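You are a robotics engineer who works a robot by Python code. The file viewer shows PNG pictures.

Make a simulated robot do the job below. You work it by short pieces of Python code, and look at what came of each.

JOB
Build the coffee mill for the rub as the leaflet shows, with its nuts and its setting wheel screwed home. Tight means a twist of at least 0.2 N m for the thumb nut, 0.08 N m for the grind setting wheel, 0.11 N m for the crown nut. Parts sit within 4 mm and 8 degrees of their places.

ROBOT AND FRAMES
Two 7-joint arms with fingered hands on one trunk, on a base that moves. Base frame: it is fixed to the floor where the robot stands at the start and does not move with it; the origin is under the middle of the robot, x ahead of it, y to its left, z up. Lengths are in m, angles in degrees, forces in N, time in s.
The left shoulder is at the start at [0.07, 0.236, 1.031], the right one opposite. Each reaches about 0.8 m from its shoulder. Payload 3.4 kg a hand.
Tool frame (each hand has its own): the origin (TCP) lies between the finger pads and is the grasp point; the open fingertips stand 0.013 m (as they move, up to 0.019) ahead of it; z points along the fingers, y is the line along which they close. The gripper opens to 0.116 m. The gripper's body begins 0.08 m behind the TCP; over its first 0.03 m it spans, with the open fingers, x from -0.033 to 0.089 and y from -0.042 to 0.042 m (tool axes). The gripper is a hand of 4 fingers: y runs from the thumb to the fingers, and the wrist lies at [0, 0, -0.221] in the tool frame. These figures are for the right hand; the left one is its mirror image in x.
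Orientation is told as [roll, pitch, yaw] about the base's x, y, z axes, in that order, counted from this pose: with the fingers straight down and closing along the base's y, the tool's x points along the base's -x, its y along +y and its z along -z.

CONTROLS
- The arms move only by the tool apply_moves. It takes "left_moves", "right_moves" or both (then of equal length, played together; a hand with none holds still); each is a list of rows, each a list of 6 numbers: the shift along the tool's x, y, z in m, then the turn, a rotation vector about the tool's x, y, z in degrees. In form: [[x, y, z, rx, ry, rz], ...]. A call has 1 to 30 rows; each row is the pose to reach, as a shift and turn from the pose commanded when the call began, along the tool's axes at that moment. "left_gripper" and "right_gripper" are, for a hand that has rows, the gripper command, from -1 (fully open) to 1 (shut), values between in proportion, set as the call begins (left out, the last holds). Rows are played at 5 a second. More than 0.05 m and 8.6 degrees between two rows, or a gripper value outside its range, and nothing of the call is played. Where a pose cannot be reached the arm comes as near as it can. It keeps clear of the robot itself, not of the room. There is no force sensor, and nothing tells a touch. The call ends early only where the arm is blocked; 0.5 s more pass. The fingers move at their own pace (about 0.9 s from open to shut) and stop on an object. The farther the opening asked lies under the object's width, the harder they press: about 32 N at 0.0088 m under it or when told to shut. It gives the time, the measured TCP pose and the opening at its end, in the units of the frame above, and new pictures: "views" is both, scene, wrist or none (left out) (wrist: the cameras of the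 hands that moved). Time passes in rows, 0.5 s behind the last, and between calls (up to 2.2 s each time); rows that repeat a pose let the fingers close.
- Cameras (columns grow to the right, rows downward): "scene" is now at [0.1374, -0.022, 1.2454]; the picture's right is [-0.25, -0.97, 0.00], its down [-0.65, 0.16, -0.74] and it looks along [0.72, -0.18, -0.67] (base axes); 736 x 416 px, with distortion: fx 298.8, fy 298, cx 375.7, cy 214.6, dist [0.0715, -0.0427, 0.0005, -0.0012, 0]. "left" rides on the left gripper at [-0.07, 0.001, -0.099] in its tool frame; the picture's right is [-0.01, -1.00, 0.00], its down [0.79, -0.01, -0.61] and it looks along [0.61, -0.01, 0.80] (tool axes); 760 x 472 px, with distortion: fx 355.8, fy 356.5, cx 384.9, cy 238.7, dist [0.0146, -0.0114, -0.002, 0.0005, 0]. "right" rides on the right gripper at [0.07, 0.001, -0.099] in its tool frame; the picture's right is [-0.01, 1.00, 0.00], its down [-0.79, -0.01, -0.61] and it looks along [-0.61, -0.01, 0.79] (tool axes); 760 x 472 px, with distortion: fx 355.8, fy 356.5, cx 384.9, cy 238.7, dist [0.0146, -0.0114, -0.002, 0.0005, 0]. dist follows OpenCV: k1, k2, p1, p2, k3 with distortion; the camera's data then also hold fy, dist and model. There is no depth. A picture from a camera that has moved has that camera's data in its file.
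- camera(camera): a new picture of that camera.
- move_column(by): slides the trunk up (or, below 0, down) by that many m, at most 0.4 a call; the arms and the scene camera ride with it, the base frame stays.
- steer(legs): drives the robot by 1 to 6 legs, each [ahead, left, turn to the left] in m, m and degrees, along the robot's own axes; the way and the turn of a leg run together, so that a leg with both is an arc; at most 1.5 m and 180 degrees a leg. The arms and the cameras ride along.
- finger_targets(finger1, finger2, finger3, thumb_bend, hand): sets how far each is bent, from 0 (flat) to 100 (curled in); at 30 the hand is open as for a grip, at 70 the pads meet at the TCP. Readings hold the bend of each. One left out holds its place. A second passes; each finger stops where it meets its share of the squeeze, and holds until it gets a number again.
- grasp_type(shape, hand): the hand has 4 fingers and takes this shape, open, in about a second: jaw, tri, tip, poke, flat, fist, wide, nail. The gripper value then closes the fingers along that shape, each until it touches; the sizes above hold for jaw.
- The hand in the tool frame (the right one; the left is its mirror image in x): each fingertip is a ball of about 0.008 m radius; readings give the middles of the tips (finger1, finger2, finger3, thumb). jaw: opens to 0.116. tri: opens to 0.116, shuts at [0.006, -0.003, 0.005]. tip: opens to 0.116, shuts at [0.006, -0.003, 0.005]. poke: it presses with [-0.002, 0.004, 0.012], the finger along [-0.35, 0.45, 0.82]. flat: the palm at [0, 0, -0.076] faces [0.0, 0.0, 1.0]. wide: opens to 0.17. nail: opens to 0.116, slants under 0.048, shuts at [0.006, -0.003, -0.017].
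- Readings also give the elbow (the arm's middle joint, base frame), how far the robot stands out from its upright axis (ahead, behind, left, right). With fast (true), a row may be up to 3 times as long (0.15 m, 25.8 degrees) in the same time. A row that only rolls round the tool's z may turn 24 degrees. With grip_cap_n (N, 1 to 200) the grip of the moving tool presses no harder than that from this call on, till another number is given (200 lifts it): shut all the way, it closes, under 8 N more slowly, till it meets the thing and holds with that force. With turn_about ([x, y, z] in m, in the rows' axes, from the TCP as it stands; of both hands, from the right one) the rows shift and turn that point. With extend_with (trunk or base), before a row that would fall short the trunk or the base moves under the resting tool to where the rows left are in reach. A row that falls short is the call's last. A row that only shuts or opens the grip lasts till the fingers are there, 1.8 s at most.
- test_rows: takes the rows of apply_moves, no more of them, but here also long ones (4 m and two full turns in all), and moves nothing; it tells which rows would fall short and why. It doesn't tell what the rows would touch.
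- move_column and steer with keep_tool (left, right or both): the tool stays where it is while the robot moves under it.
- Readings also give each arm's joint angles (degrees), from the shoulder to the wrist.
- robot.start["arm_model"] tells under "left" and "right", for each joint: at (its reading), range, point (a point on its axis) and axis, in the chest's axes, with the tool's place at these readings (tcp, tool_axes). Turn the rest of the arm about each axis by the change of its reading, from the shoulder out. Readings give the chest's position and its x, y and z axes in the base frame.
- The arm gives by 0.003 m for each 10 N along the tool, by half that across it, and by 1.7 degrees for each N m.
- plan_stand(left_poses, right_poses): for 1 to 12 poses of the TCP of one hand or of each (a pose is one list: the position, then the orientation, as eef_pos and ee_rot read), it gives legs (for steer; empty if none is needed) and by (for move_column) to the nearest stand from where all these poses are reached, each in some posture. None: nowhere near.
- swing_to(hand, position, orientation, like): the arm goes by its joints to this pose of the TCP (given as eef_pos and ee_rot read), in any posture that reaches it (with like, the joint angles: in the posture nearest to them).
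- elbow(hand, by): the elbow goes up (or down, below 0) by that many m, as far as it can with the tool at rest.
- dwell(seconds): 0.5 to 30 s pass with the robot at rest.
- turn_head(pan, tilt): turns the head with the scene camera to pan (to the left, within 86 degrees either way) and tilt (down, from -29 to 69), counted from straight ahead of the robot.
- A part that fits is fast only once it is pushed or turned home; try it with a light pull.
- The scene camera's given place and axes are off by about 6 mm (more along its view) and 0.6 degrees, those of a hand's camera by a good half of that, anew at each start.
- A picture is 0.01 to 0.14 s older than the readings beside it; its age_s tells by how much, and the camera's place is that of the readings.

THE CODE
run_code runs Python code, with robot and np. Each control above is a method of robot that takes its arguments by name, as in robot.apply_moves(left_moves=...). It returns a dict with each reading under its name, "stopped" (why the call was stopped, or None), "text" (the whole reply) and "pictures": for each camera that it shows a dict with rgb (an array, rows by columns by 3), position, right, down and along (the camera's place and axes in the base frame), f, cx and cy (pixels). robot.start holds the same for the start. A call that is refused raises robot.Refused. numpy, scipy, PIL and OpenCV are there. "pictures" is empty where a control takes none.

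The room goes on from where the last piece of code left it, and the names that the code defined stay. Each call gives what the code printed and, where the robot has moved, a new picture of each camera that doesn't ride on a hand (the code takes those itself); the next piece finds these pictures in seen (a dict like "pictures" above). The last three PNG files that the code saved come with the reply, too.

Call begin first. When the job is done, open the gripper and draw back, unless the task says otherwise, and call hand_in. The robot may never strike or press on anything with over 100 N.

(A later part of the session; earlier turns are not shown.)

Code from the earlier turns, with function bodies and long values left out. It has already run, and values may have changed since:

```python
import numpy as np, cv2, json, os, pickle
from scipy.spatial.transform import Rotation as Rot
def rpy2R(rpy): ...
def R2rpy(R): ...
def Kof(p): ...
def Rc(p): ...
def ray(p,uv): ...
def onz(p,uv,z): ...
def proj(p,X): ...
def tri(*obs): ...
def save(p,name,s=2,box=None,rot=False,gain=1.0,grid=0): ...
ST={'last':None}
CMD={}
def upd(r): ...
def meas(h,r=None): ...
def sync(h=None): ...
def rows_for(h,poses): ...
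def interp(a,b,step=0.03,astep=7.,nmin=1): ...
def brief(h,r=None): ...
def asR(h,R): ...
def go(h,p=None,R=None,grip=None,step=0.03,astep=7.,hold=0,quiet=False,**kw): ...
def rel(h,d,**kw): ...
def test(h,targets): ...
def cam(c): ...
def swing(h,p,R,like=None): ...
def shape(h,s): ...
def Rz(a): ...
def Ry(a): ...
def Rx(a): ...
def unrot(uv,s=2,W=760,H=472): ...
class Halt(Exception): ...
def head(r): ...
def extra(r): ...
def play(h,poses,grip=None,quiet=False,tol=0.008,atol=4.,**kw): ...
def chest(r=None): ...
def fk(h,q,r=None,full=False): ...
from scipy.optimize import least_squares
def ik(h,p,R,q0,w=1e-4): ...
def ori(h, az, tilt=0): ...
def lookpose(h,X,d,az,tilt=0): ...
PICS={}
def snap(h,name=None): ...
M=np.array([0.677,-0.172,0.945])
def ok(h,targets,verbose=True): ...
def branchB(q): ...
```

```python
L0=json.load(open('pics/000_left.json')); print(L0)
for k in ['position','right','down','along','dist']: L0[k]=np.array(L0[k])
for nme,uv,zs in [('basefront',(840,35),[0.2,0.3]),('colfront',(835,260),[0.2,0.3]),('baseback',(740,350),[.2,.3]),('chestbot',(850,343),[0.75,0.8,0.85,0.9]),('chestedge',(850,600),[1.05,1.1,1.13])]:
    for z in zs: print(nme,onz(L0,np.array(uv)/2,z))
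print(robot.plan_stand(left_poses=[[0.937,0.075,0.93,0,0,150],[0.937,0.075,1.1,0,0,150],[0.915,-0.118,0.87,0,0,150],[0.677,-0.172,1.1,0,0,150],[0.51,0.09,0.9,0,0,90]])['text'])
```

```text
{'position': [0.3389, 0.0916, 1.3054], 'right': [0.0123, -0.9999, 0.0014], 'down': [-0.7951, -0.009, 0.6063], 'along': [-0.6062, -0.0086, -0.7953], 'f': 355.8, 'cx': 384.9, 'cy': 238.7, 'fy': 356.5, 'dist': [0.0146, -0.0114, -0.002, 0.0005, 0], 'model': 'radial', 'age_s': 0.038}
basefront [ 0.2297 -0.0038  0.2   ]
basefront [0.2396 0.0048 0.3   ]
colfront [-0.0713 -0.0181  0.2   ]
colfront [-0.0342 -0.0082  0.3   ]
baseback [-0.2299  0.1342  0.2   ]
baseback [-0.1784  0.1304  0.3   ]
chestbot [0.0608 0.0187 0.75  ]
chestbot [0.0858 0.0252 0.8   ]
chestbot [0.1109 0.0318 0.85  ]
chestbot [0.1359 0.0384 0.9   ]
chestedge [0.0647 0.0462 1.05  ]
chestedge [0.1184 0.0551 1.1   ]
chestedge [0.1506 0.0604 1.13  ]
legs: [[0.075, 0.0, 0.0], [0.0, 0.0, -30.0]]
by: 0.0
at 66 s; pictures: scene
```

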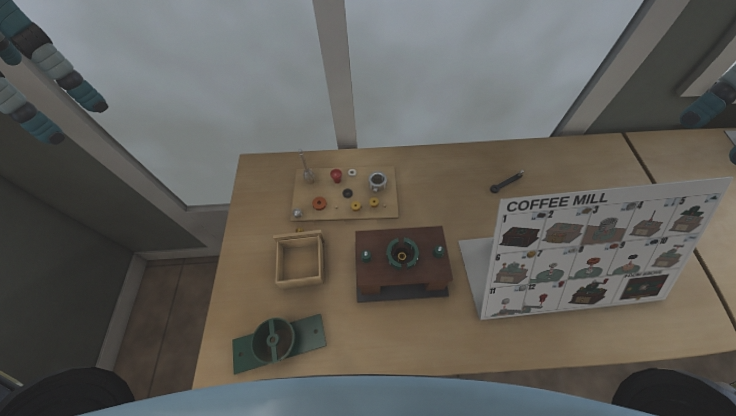

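```python
r=upd(robot.move_column(by=-0.1)); sync()
go('right',(0.66,-0.19,1.2),ori('right',10))
def survey(h,X,specs,zsafe=None):
    for nm,az,tl,d in specs:
        pp,Q=lookpose(h,X,d,az,tl)
        if ok(h,[(pp,Q)]):
            go(h,pp,Q,hold=2); snap(h,nm)
        else: print('skip',nm)
survey('right',M,[('m1',5,25,0.21),('m2',5,-20,0.25),('m3',45,0,0.26),('m4',-15,0,0.23)])
for nm in ['m1','m2','m3']:
    if nm in PICS: save(PICS[nm],nm,rot=True,gain=1.3)
```

```text
t=70.3 right pos=[ 0.6593 -0.189   1.1987] rot=[-0.1, 0.2, 10.1] err_mm=[-0.7  1.  -1.3] erot=[-0.1  0.2  0.1] w=0.168 bend=[0.0, 0.0, 0.0, 3.0] J=[144.4, 30.4, -113.6, 113.2, -44.7, 81.9, 149.3] stop=None
t=72.8 right pos=[ 0.6536 -0.1726  1.0309] rot=[-0.1, 24.8, 5.1] err_mm=[1.  0.4 0.7] erot=[-0.1 -0.2  0.1] w=0.168 bend=[0.0, 0.0, 0.0, 3.0] J=[117.8, 18.5, -123.8, 101.5, -43.4, 75.7, 146.2] stop=None
right hand would fall short: row 1 (row 1: joint 4, 7 at its end (1 is at the shoulder); short by 0.018 m and 8.0 degrees; the last pose is in reach with the trunk moved by 0.1 m; with extend_with the robot looks for a place from which the rows are in reach)
skip m2
t=74.8 right pos=[ 0.6148 -0.2318  1.053 ] rot=[-0.1, 0.1, 45.1] err_mm=[1.6 1.7 1.6] erot=[-0.1 -0.   0.1] w=0.168 bend=[0.0, 0.0, 0.0, 3.0] J=[134.2, 39.6, -124.8, 137.6, -68.8, 64.7, 127.7] stop=None
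t=77.3 right pos=[ 0.6099 -0.152   1.0291] rot=[0.0, -0.1, -14.9] err_mm=[0.5 0.5 1.4] erot=[-0.  -0.1  0.1] w=0.168 bend=[0.0, 0.0, 0.0, 3.0] J=[153.0, -0.4, -136.2, 128.7, -32.9, 35.2, 173.3] stop=None
at 77 s; pictures: scene, m1.png, m3.png
```

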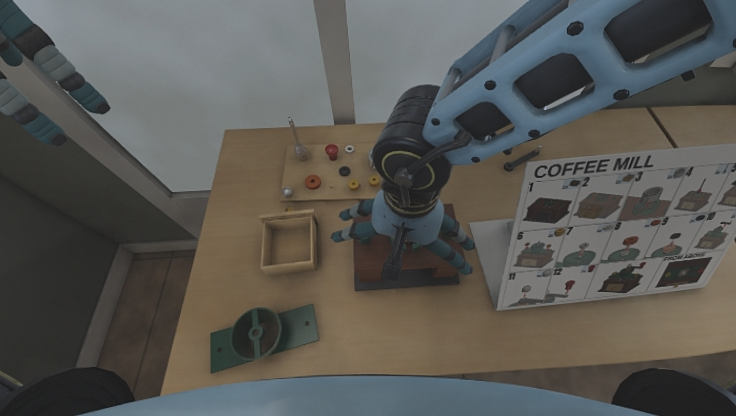

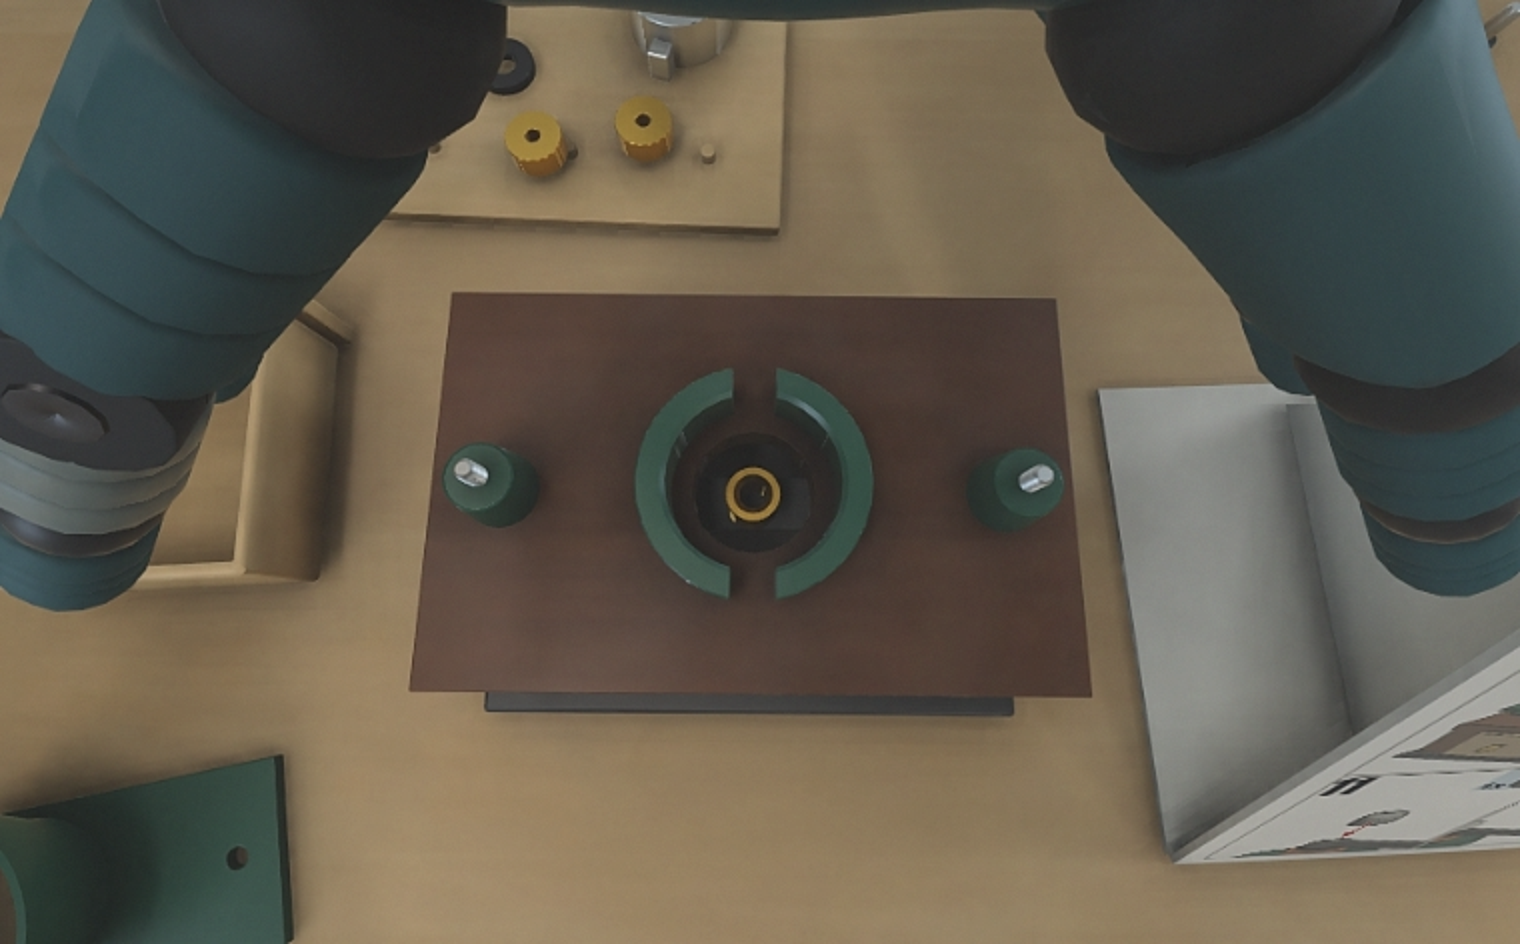

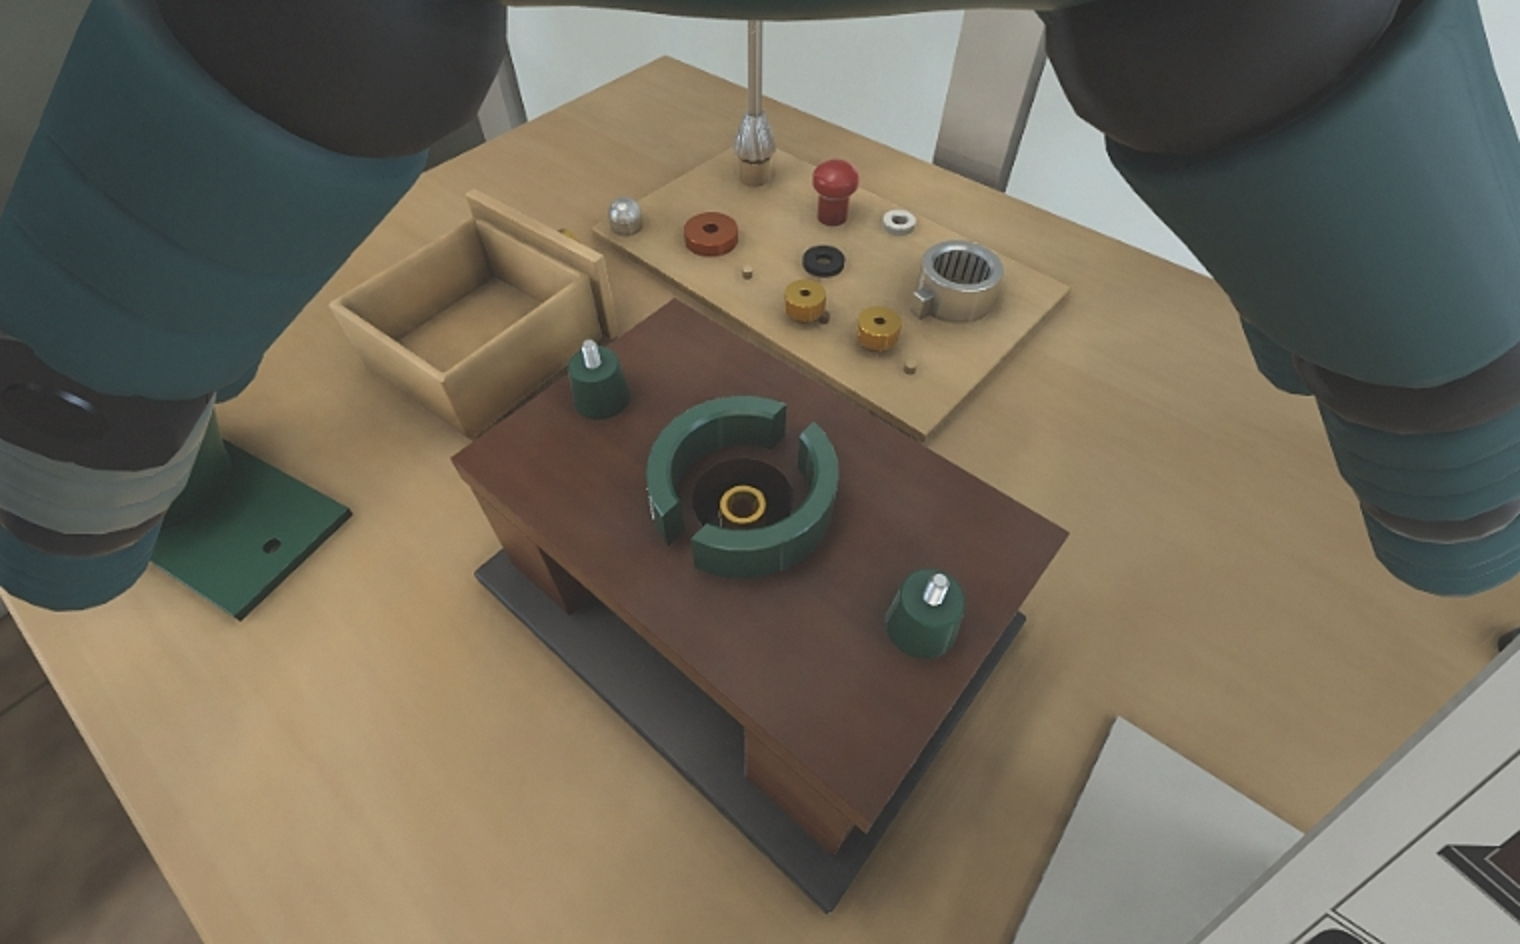

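```python
def turnto(h,az0,az1,tilt=0,p=None,per=20.,**kw):
    n=max(1,int(np.ceil(abs(az1-az0)/per))); p0=CMD[h][0]
    return play(h,[(p0,ori(h,az0+(az1-az0)*i/n,tilt)) for i in range(1,n+1)],**kw)
go('right',(0.69,-0.16,1.16),ori('right',10))
turnto('right',10,180)
survey('right',M,[('m5',180,0,0.23),('m6',180,20,0.22),('m7',225,0,0.25),('m8',270,0,0.25),('m9',270,20,0.22)])
for nm in ['m4','m5','m8']:
    if nm in PICS: save(PICS[nm],nm,rot=True,gain=1.3)
```

```text
t=79.0 right pos=[ 0.6901 -0.1588  1.1626] rot=[0.1, -0.2, 10.0] err_mm=[0.1 1.2 2.6] erot=[ 0.1 -0.2  0. ] w=0.168 bend=[0.0, 0.0, 0.0, 3.0] J=[149.6, 16.5, -127.4, 107.4, -36.3, 69.0, 140.4] stop=None
t=81.5 right pos=[ 0.6901 -0.1592  1.1617] rot=[0.2, 0.0, 179.9] err_mm=[0.1 0.8 1.7] erot=[-0.2  0.  -0.1] w=0.168 bend=[0.0, 0.0, 0.0, 3.0] J=[123.2, 27.2, -100.1, 107.6, -60.5, 87.1, -13.0] stop=None
t=83.1 right pos=[ 0.7466 -0.1737  1.0286] rot=[0.2, -0.1, 179.8] err_mm=[-0.7 -0.4  0.9] erot=[-0.2  0.1 -0.2] w=0.168 bend=[0.0, 0.0, 0.0, 3.0] J=[109.4, 25.6, -111.3, 102.1, -75.2, 74.5, -18.4] stop=None
t=84.3 right pos=[ 0.7126 -0.1718  1.0386] rot=[0.1, 20.1, -179.8] err_mm=[0.9 1.4 1.4] erot=[-0.1 -0.1  0.2] w=0.168 bend=[0.0, 0.0, 0.0, 3.0] J=[118.8, 27.6, -115.9, 126.3, -96.9, 68.0, 8.3] stop=None
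t=86.4 right pos=[ 0.7348 -0.1124  1.0446] rot=[-0.1, -0.1, -135.0] err_mm=[-1.6  2.3  1.1] erot=[-0.   0.1 -0. ] w=0.168 bend=[0.0, 0.0, 0.0, 3.0] J=[108.1, 15.8, -106.3, 96.6, -73.8, 77.3, -58.4] stop=None
t=88.2 right pos=[ 0.6793 -0.0857  1.046 ] rot=[0.3, 0.0, -90.1] err_mm=[0.8 3.8 2.5] erot=[-0.  -0.3 -0.1] w=0.168 bend=[0.0, 0.0, 0.0, 3.0] J=[107.3, 13.3, -102.3, 105.0, -75.9, 78.0, -91.3] stop=None
t=89.8 right pos=[ 0.6777 -0.1358  1.0378] rot=[0.4, 20.0, -90.1] err_mm=[-0.5  1.5  0.6] erot=[-0.  -0.4 -0.2] w=0.168 bend=[0.0, 0.0, 0.0, 3.0] J=[102.1, 39.9, -102.7, 122.8, -82.1, 61.2, -99.3] stop=None
at 90 s; pictures: scene, m4.png, m5.png, m8.png
```

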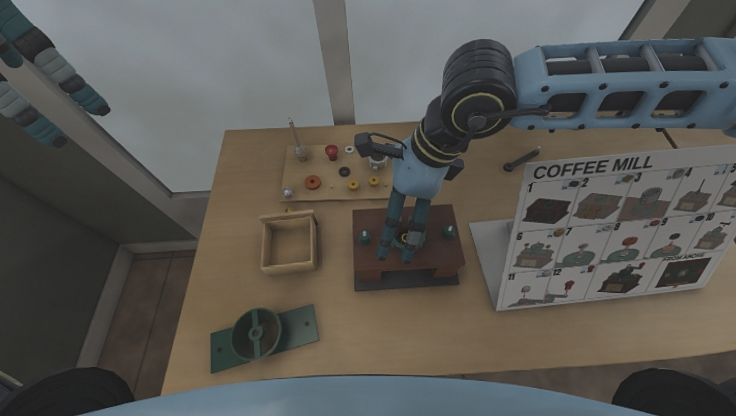

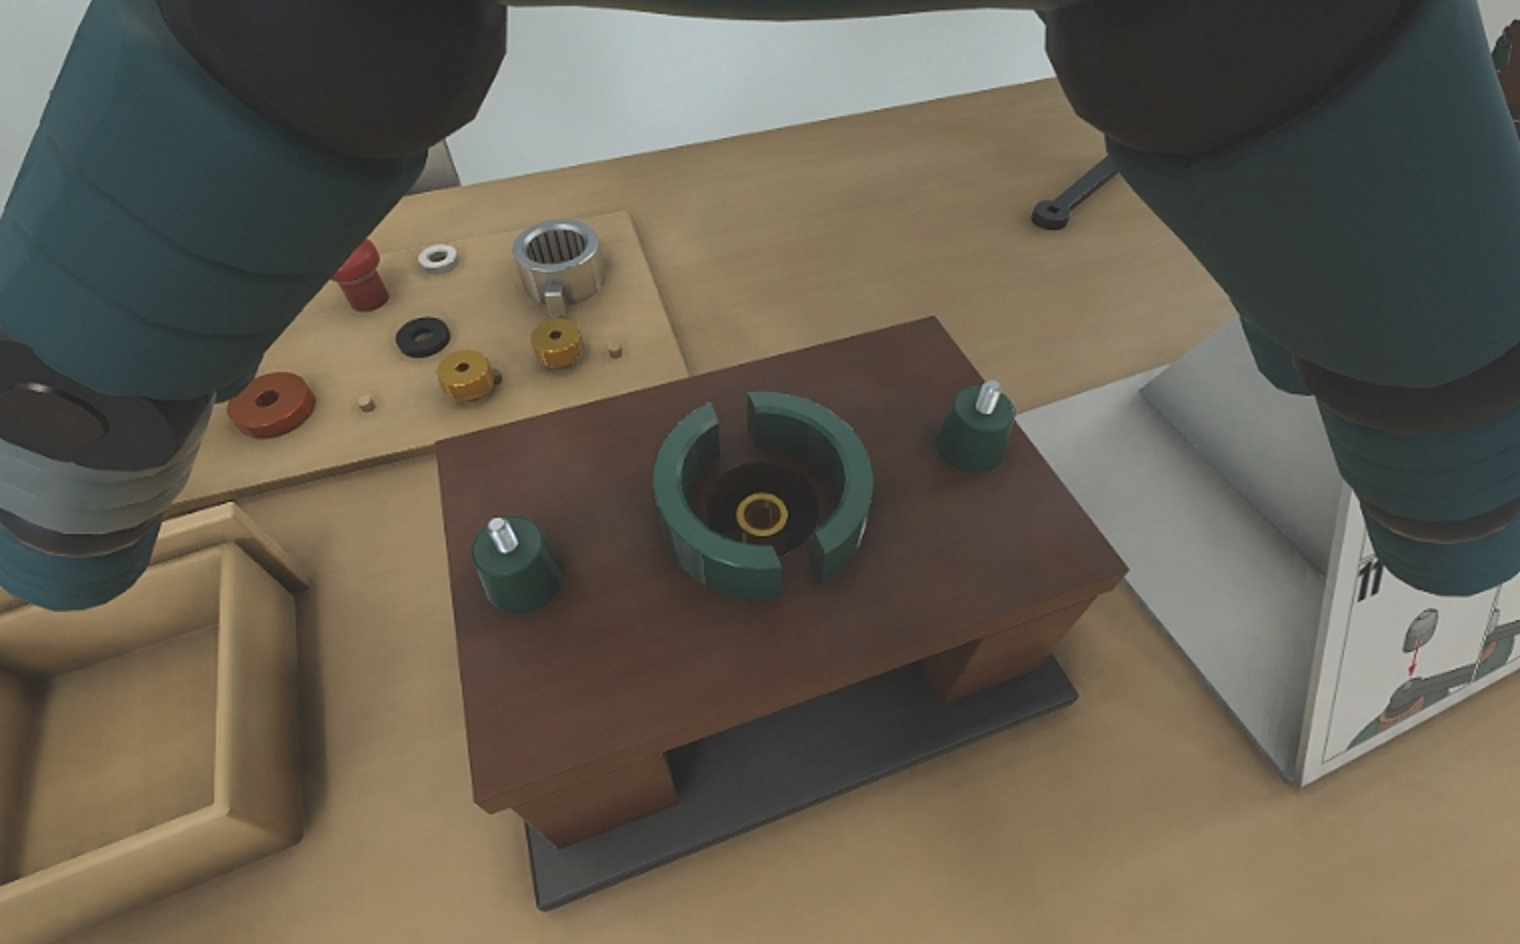

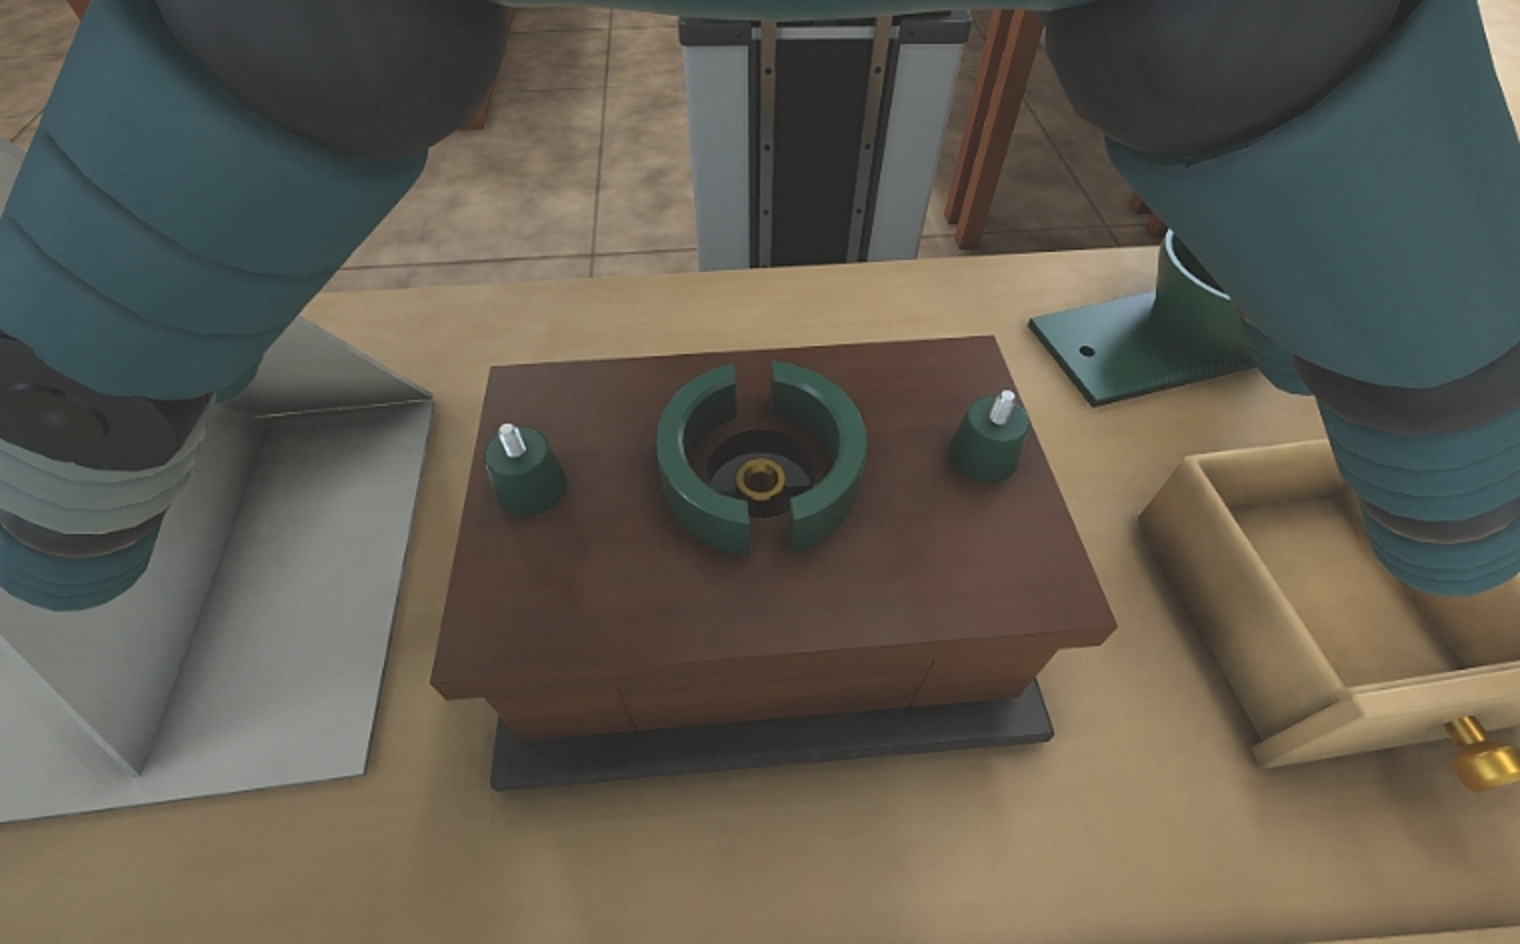

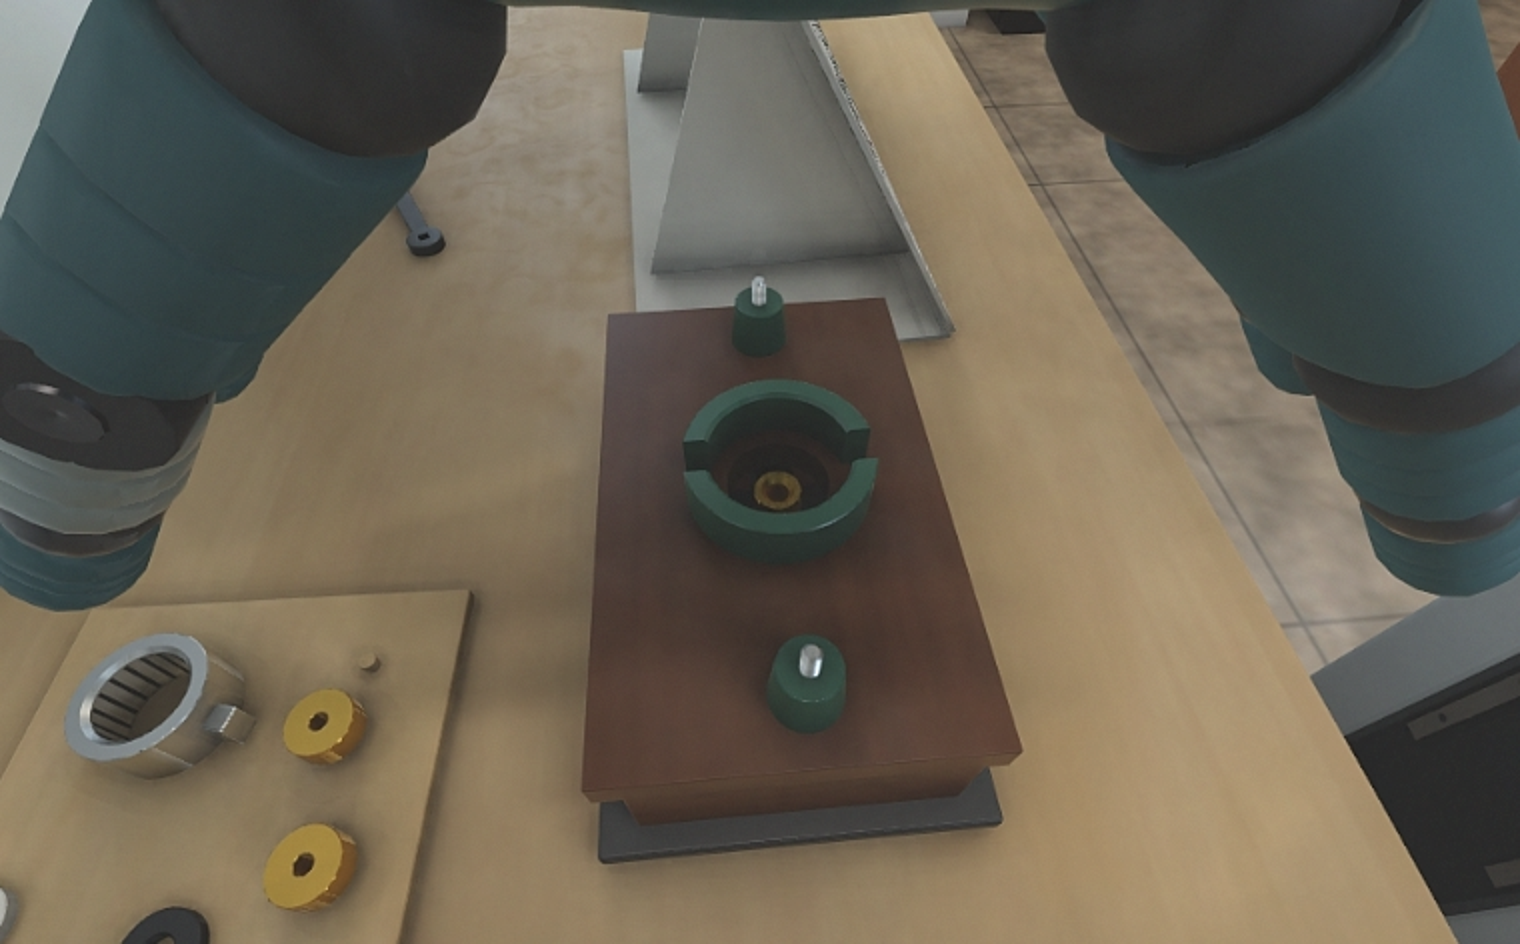

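```python
go('right',(0.69,-0.17,1.2),ori('right',270))
turnto('right',270,90)
go('right',(0.62,-0.42,1.27),ori('right',90))
shape('left','wide')
go('left',(0.66,-0.1,1.18),ori('left',-30))
survey('left',M,[('n0',-25,0,0.22),('n1',-25,22,0.21),('n2',-60,0,0.24),('n3',-90,0,0.24),('n4',-90,20,0.22),('n5',-135,0,0.24),('n6',-175,0,0.23),('n7',-175,20,0.22)])
for nm in ['n0','n3','n6']:
    if nm in PICS: save(PICS[nm],nm,rot=True,gain=1.0)
```

```text
t=91.6 right pos=[ 0.6881 -0.1706  1.2015] rot=[0.0, 0.2, -89.6] err_mm=[-1.9 -0.6  1.5] erot=[0.2 0.  0.4] w=0.168 bend=[0.0, 0.0, 0.0, 3.0] J=[120.8, 29.5, -91.5, 105.4, -60.6, 95.6, -103.1] stop=None
t=94.0 right pos=[ 0.6899 -0.1686  1.2001] rot=[0.2, -0.2, 89.7] err_mm=[-0.1  1.4  0.1] erot=[ 0.2  0.2 -0.3] w=0.168 bend=[0.0, 0.0, 0.0, 3.0] J=[147.8, 21.6, -121.3, 104.5, -38.9, 77.9, 62.0] stop=None
t=96.4 right pos=[ 0.6211 -0.419   1.2711] rot=[0.0, -0.5, 90.0] err_mm=[1.1 1.  1.1] erot=[ 0.5 -0.   0. ] w=0.168 bend=[0.0, 0.0, 0.0, 3.0] J=[161.1, 72.6, -118.7, 117.3, -52.6, 115.6, 48.4] stop=None
left wide 0.1699 [0.0, 0.0, 0.0, 0.0] [[-0.0188, 0.094, -0.013], [0.0194, 0.0941, -0.013], [0.0195, -0.0935, -0.0126], [-0.0186, -0.0953, -0.0142]]
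t=100.1 left pos=[ 0.6618 -0.0996  1.1776] rot=[-0.1, 0.2, 150.0] err_mm=[ 1.8  0.4 -2.4] erot=[-0.  -0.2  0. ] w=0.17 bend=[0.0, 0.0, 0.0, 0.0] J=[136.2, 20.2, -107.6, 107.5, -48.6, 79.7, 136.5] stop=None
t=102.6 left pos=[ 0.6183 -0.1452  1.0194] rot=[-0.1, 0.2, 154.8] err_mm=[-0.   0.8 -0.4] erot=[ 0.  -0.2 -0.2] w=0.17 bend=[0.0, 0.0, 0.0, 0.0] J=[126.8, 3.9, -118.1, 115.5, -62.0, 55.5, 158.2] stop=None
t=104.1 left pos=[ 0.6502 -0.1595  1.0282] rot=[-0.4, -21.9, 155.1] err_mm=[-0.2  1.3 -0.6] erot=[ 0.3 -0.2 -0. ] w=0.17 bend=[0.0, 0.0, 0.0, 0.0] J=[112.4, -4.0, -116.3, 83.6, -45.5, 81.6, 137.0] stop=None
t=106.2 left pos=[ 0.6378 -0.1053  1.0343] rot=[0.1, 0.0, 119.8] err_mm=[ 0.2  1.2 -1.3] erot=[-0.   0.1 -0.2] w=0.17 bend=[0.0, 0.0, 0.0, 0.0] J=[122.2, 15.8, -115.3, 118.7, -67.8, 63.3, 120.4] stop=None
t=107.7 left pos=[ 0.6757 -0.0943  1.0339] rot=[0.0, -0.1, 89.8] err_mm=[ 0.1  1.3 -1.7] erot=[ 0.1 -0.  -0.2] w=0.17 bend=[0.0, 0.0, 0.0, 0.0] J=[117.1, 19.3, -113.8, 113.1, -70.7, 68.1, 84.4] stop=None
t=108.9 left pos=[ 0.6771 -0.1361  1.0355] rot=[-0.3, -20.3, 90.0] err_mm=[ 1.3  1.2 -1.7] erot=[ 0.3 -0.3 -0.1] w=0.17 bend=[0.0, 0.0, 0.0, 0.0] J=[116.5, -6.2, -114.4, 91.0, -63.4, 85.2, 85.5] stop=None
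t=111.1 left pos=[ 0.7318 -0.1155  1.0338] rot=[-0.1, -0.2, 44.8] err_mm=[ 1.8  1.5 -1.8] erot=[ 0.1 -0.2 -0.2] w=0.17 bend=[0.0, 0.0, 0.0, 0.0] J=[109.5, 14.8, -109.4, 97.7, -72.9, 74.1, 32.0] stop=None
t=112.8 left pos=[ 0.7476 -0.1623  1.0263] rot=[0.3, -0.1, 4.8] err_mm=[ 0.7  2.3 -1.4] erot=[ 0.3 -0.1 -0.2] w=0.17 bend=[0.0, 0.0, 0.0, 0.0] J=[103.5, 5.2, -105.4, 84.6, -75.2, 77.8, -9.3] stop=None
t=114.0 left pos=[ 0.7126 -0.1663  1.0355] rot=[-0.2, -20.1, 5.0] err_mm=[ 1.1  1.5 -1.7] erot=[-0.2 -0.1 -0.1] w=0.17 bend=[0.0, 0.0, 0.0, 0.0] J=[115.1, 3.6, -110.0, 107.0, -90.7, 71.1, 17.2] stop=None
at 114 s; pictures: scene, n0.png, n3.png, n6.png
```

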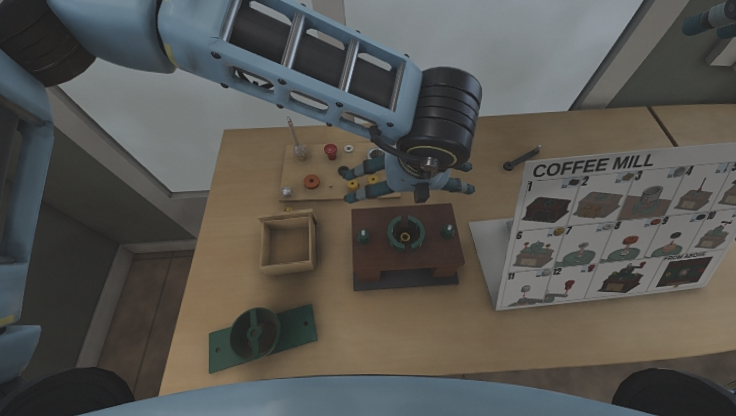

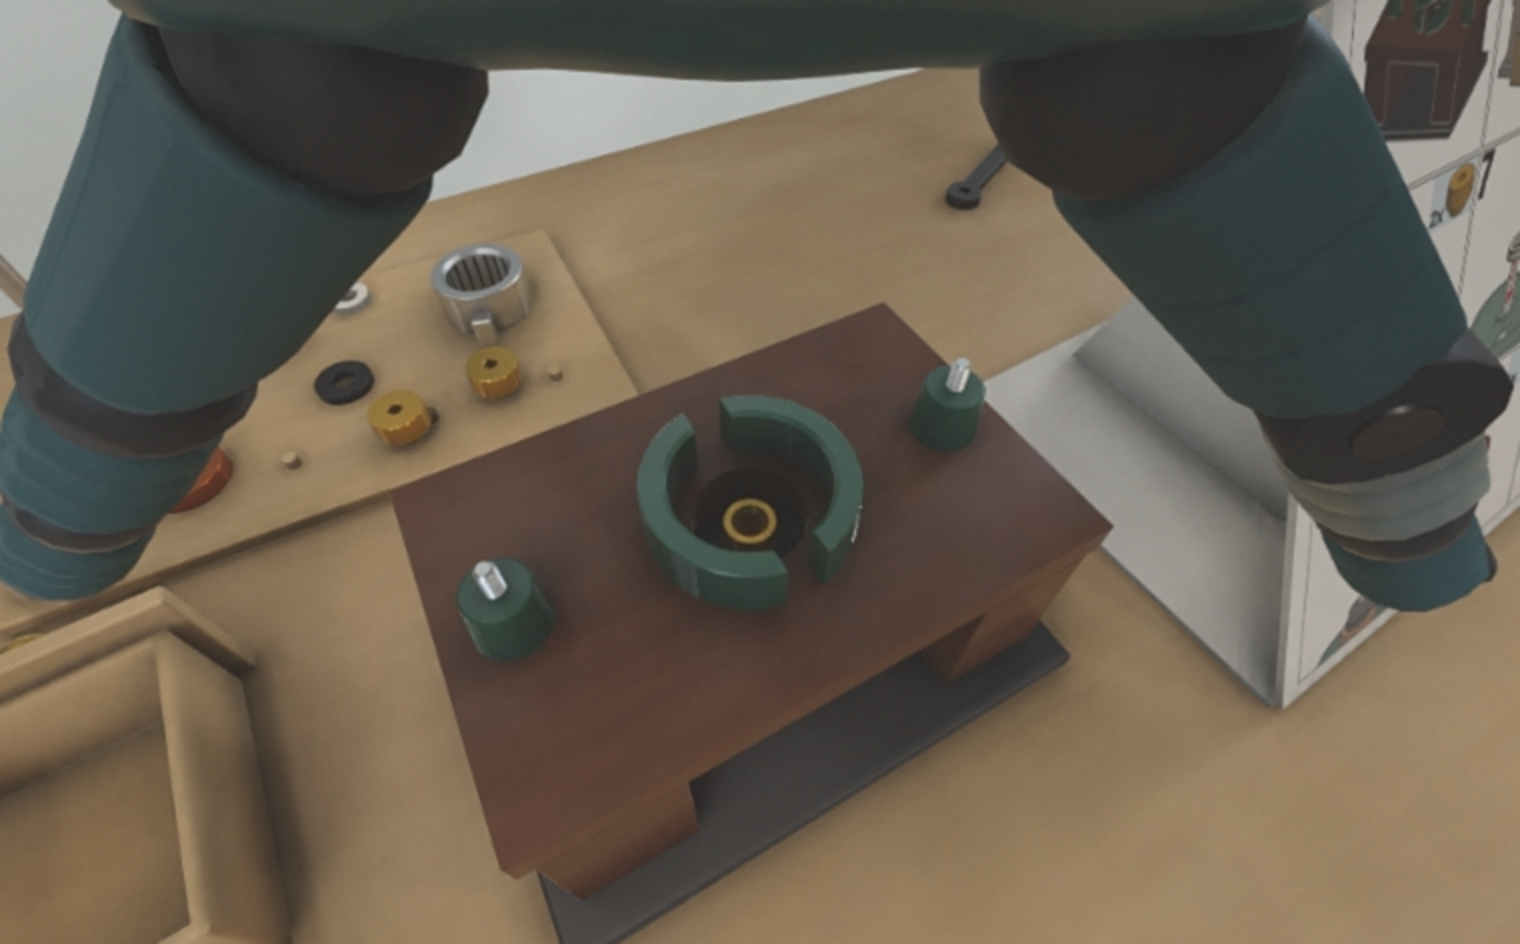

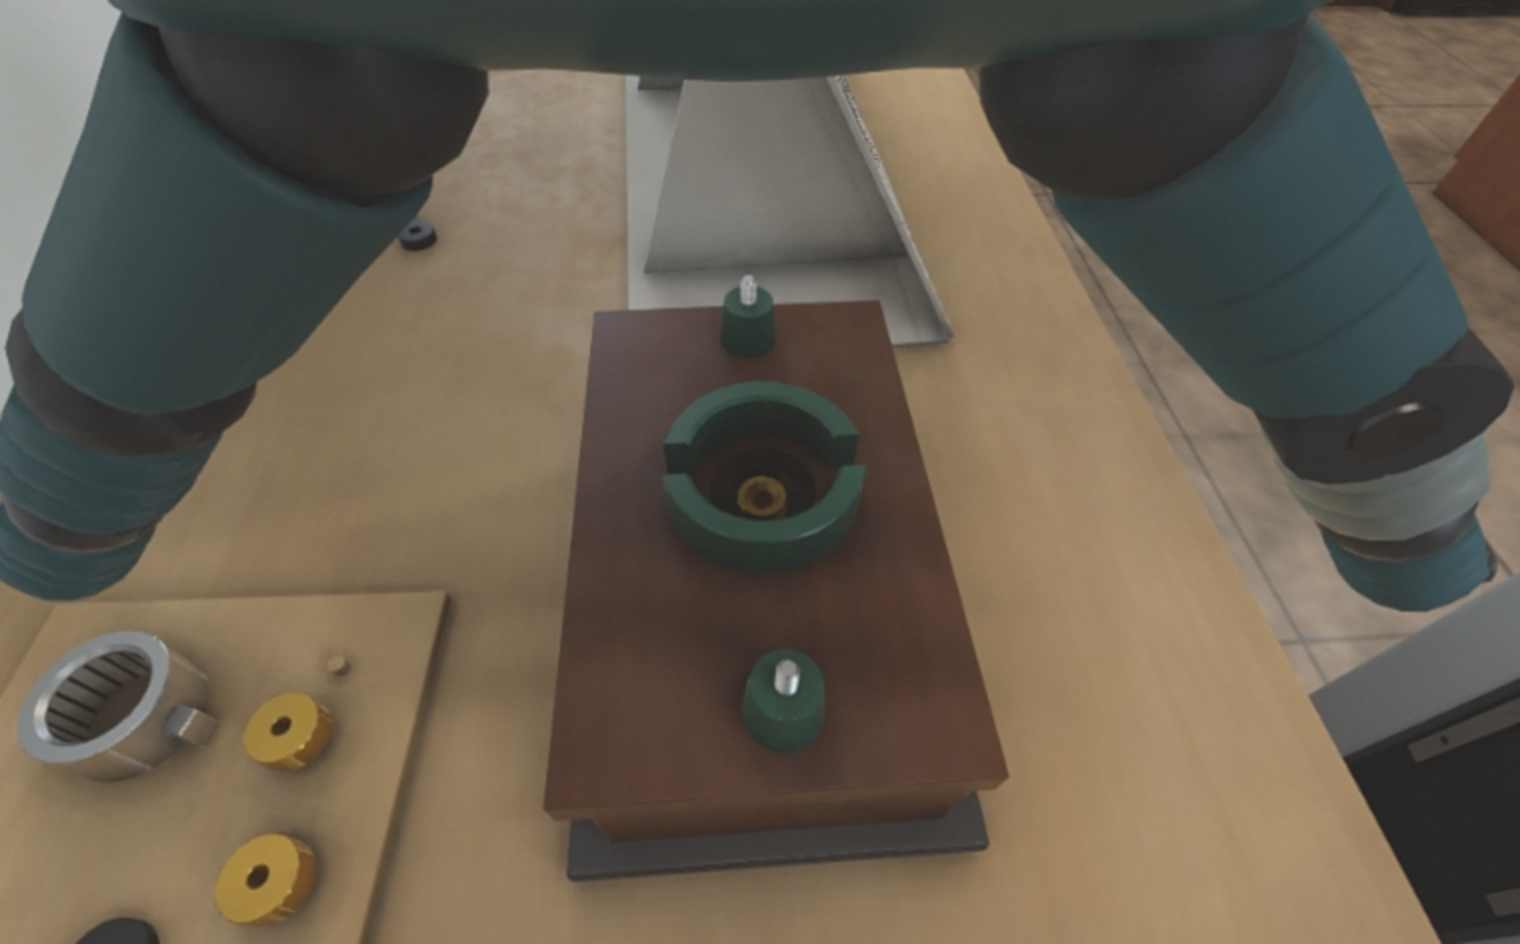

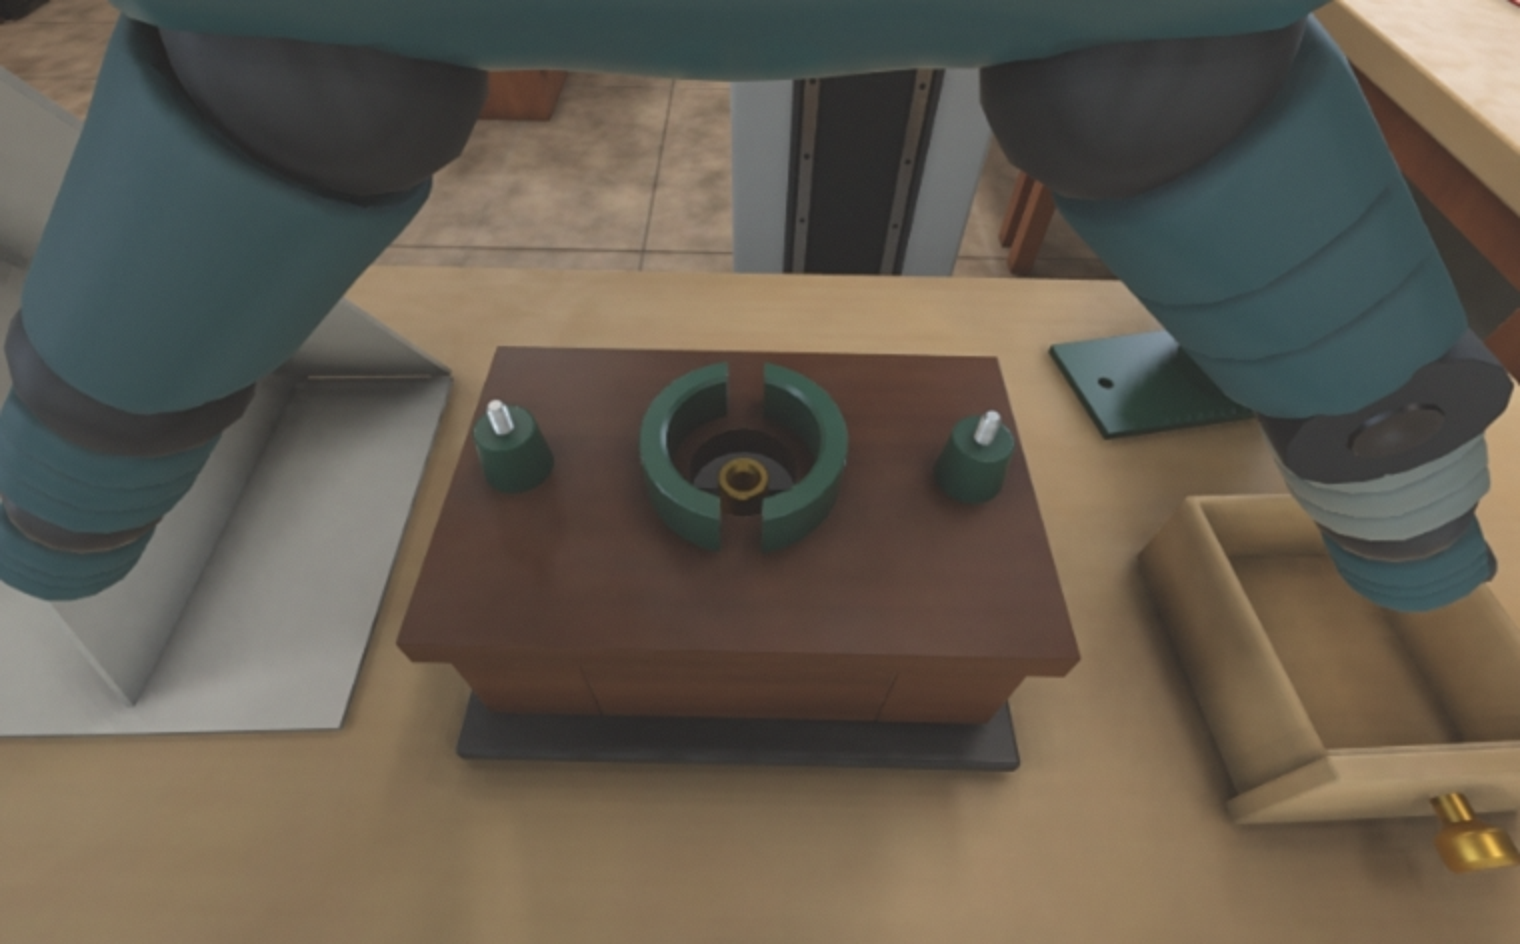

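```python
go('left',(0.68,-0.1,1.16),ori('left',-175))
OBS={
'm0':dict(FL=(345,631),FR=(1120,777),BL=(520,321),BR=(1075,392),B=(751,512),SL=(477,401),SR=(1051,483),H=(75,889),NA=(627,277),NB=(721,278)),
'm1':dict(FL=(410,691),FR=(1092,697),BL=(452,293),BR=(1056,299),B=(753,493),SL=(464,467),SR=(1044,473),H=(237,858),NA=(532,135),NB=(643,120)),
'm3':dict(FL=(452,459),FR=(868,827),BL=(674,298),BR=(1069,534),B=(742,504),SL=(589,344),SR=(939,580),H=(271,545),NA=(805,293),NB=(880,320)),
'm4':dict(FL=(474,801),FR=(1129,569),BL=(436,442),BR=(934,316),B=(762,513),SL=(498,525),SR=(992,385),NA=(462,367),NB=(556,334),C=(1051,209)),
'm5':dict(FR=(491,367),FL=(993,336),BR=(431,683),BL=(1117,627),B=(761,479),SR=(506,429),SL=(1006,395),H=(1087,351)),
'm8':dict(BR=(608,314),FR=(885,298),BL=(583,792),FL=(1022,751),B=(777,489),SR=(759,280),SL=(811,652),NB=(319,721),NA=(303,865),C=(424,236)),
'n0':dict(FL=(502,868),FR=(1112,526),BL=(391,490),BR=(884,303),B=(749,521),SL=(484,569),SR=(961,364),NA=(395,409),NB=(490,363),C=(964,190)),
'n3':dict(BR=(594,312),FR=(879,300),BL=(545,810),FL=(1008,776),B=(762,496),SR=(748,279),SL=(787,667),NB=(281,726),NA=(258,877),C=(415,230)),
'n6':dict(FR=(497,347),FL=(997,357),BR=(397,644),BL=(1080,659),B=(743,478),SR=(495,406),SL=(992,416),H=(1106,382))}
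OBS={k:{n:unrot(uv) for n,uv in d.items()} for k,d in OBS.items()}
for k,p in PICS.items():
    print(k,p['Q'].T@(p['position']-p['tcp']),Rot.from_matrix(p['Q'].T@Rc(p)).as_rotvec(degrees=True))
names=sorted({n for d in OBS.values() for n in d})
P0={n:tri(*[(PICS[k],d[n]) for k,d in OBS.items() if n in d]) for n in names}
for n in names: print(n,P0[n])
```

```text
t=115.5 left pos=[ 0.6813 -0.098   1.158 ] rot=[-0.2, -0.3, 4.7] err_mm=[ 1.3  2.  -2. ] erot=[-0.2 -0.3 -0.3] w=0.17 bend=[0.0, 0.0, 0.0, 0.0] J=[119.3, 22.4, -95.4, 105.8, -62.8, 88.4, -3.6] stop=None
m0 [ 0.0684  0.0007 -0.098 ] [-29.0898 -29.5625  86.9543]
m1 [ 0.0703  0.0007 -0.0962] [-29.1065 -29.4375  86.963 ]
m3 [ 0.0707  0.0005 -0.0979] [-29.341  -29.3144  87.0189]
m4 [ 0.0704 -0.0004 -0.0975] [-29.2896 -29.4969  87.029 ]
m5 [ 0.0723 -0.0001 -0.0989] [-29.021  -29.4057  87.089 ]
m6 [ 0.0701  0.0005 -0.0985] [-29.1952 -29.394   86.9788]
m7 [ 0.0696  0.0026 -0.0986] [-29.2777 -29.2467  87.076 ]
m8 [ 0.0691  0.001  -0.0977] [-29.1861 -29.4366  87.0033]
m9 [ 0.0695  0.0023 -0.0987] [-29.2377 -29.4946  86.9959]
n0 [-0.069   0.002  -0.0989] [-29.0562  29.451  -87.0403]
n1 [-0.0683  0.0009 -0.0996] [-29.2173  29.3443 -87.1186]
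n2 [-0.0685 -0.0004 -0.0986] [-29.0981  29.4079 -87.0651]
n3 [-0.0697 -0.001  -0.0987] [-29.1062  29.4156 -86.9867]
n4 [-0.0695  0.0007 -0.0974] [-29.1904  29.4034 -87.0663]
n5 [-0.0682 -0.0003 -0.098 ] [-29.1303  29.4181 -86.927 ]
n6 [-0.0716 -0.0026 -0.0976] [-29.1809  29.4443 -86.8087]
n7 [-0.0706 -0.0011 -0.0983] [-29.2058  29.4905 -86.9837]
B (array([ 0.6711, -0.1717,  0.9239]), [0.0009, 0.0015, 0.0012, 0.0028, 0.0042, 0.0027, 0.0021, 0.0025, 0.0025])
BL (array([ 0.7297, -0.0672,  0.9279]), [0.0009, 0.0007, 0.0019, 0.0017, 0.0041, 0.0024, 0.0016, 0.0014, 0.0036])
BR (array([ 0.7438, -0.2671,  0.9277]), [0.0018, 0.0017, 0.0012, 0.0032, 0.0033, 0.0022, 0.0035, 0.0031, 0.0004])
C (array([ 0.9034, -0.4438,  0.8463]), [0.0043, 0.0032, 0.005, 0.0026])
FL (array([ 0.6042, -0.0761,  0.9275]), [0.0009, 0.0016, 0.0011, 0.0016, 0.0046, 0.0032, 0.0002, 0.0026, 0.0035])
FR (array([ 0.618 , -0.276 ,  0.9275]), [0.0014, 0.0018, 0.0003, 0.0034, 0.0036, 0.0032, 0.0029, 0.0035, 0.0021])
H (array([0.5289, 0.015 , 0.8454]), [0.0008, 0.0023, 0.0013, 0.0053, 0.0044])
NA (array([ 0.837 , -0.0598,  0.8647]), [0.0016, 0.0004, 0.0018, 0.0019, 0.0021, 0.0028, 0.001])
NB (array([ 0.8491, -0.1086,  0.8648]), [0.0015, 0.0006, 0.0023, 0.0026, 0.0022, 0.0032, 0.0014])
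SL (array([ 0.6655, -0.0938,  0.9589]), [0.0009, 0.001, 0.0015, 0.0019, 0.0042, 0.0024, 0.0014, 0.0022, 0.0032])
SR (array([ 0.6765, -0.2498,  0.959 ]), [0.0013, 0.0016, 0.0012, 0.0031, 0.003, 0.0029, 0.0032, 0.003, 0.0015])
at 116 s; pictures: scene
```

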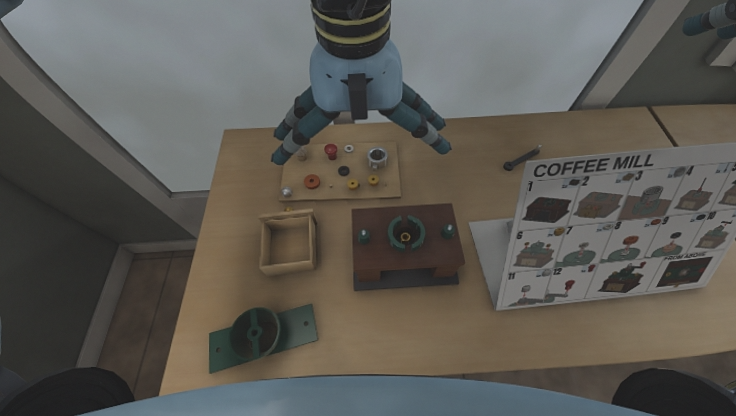

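```python
def corr(p,c):
    q=dict(p); R=Rc(p); q['position']=np.array(p['position'])+R@c[:3]; R2=R@Rot.from_rotvec(c[3:6]).as_matrix()
    q['right'],q['down'],q['along']=R2.T; return q
def ba(OBS,PP):
    names=sorted({n for d in OBS.values() for n in d})
    x0=np.r_[np.zeros(12),np.concatenate([P0[n][0] for n in names])]
    def f(x):
        res=[]
        for k,d in OBS.items():
            q=corr(PP[k],x[:6] if PP[k]['cam']=='right' else x[6:12])
            X=np.array([x[12+3*names.index(n):15+3*names.index(n)] for n in d])
            res.append((proj(q,X)-np.array(list(d.values()))).ravel())
        return np.r_[np.concatenate(res),x[:12]*np.tile([100,100,100,50,50,50],2)]
    s=least_squares(f,x0,x_scale=0.001); 
    print('rms',np.sqrt(np.mean(s.fun[:-12]**2))); print(s.x[:3]*1000,np.degrees(s.x[3:6]),s.x[6:9]*1000,np.degrees(s.x[9:12]))
    i=0
    for k,d in OBS.items():
        r=s.fun[i:i+2*len(d)].reshape(-1,2); i+=2*len(d); print(k,r.mean(0).round(2),r.std(0).round(2))
    return s.x[:6],s.x[6:12],{n:s.x[12+3*j:15+3*j] for j,n in enumerate(names)}
cr,cl,PT=ba(OBS,PICS)
for n in PT: print(n,PT[n])
```

```text
rms 0.8758241271373843
[ 1.927   1.034  -9.0454] [0.2313 0.0251 0.447 ] [  0.1568   1.6642 -13.7549] [-0.1964 -0.5141  0.1699]
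m0 [-1.17 -0.66] [0.53 0.38]
m1 [0.03 0.09] [0.49 0.43]
m3 [-1.    0.19] [0.68 0.42]
m4 [0.96 0.25] [0.66 0.37]
m5 [1.68 0.68] [0.56 0.19]
m8 [-0.19 -0.29] [0.4  0.23]
n0 [1.41 0.06] [0.54 0.33]
n3 [-0.68 -0.2 ] [0.38 0.2 ]
n6 [-0.93  0.21] [0.53 0.24]
B [ 0.6702 -0.1711  0.9251]
BL [ 0.732  -0.0628  0.9287]
BR [ 0.7451 -0.2705  0.9288]
C [ 0.9103 -0.4562  0.8445]
FL [ 0.6014 -0.0715  0.9291]
FR [ 0.6143 -0.2786  0.9293]
H [0.5229 0.0249 0.8427]
NA [ 0.8431 -0.0559  0.8634]
NB [ 0.8551 -0.1066  0.8636]
SL [ 0.665  -0.0902  0.9614]
SR [ 0.6753 -0.2521  0.9617]
at 116 s; pictures: none, as the robot has not moved
```

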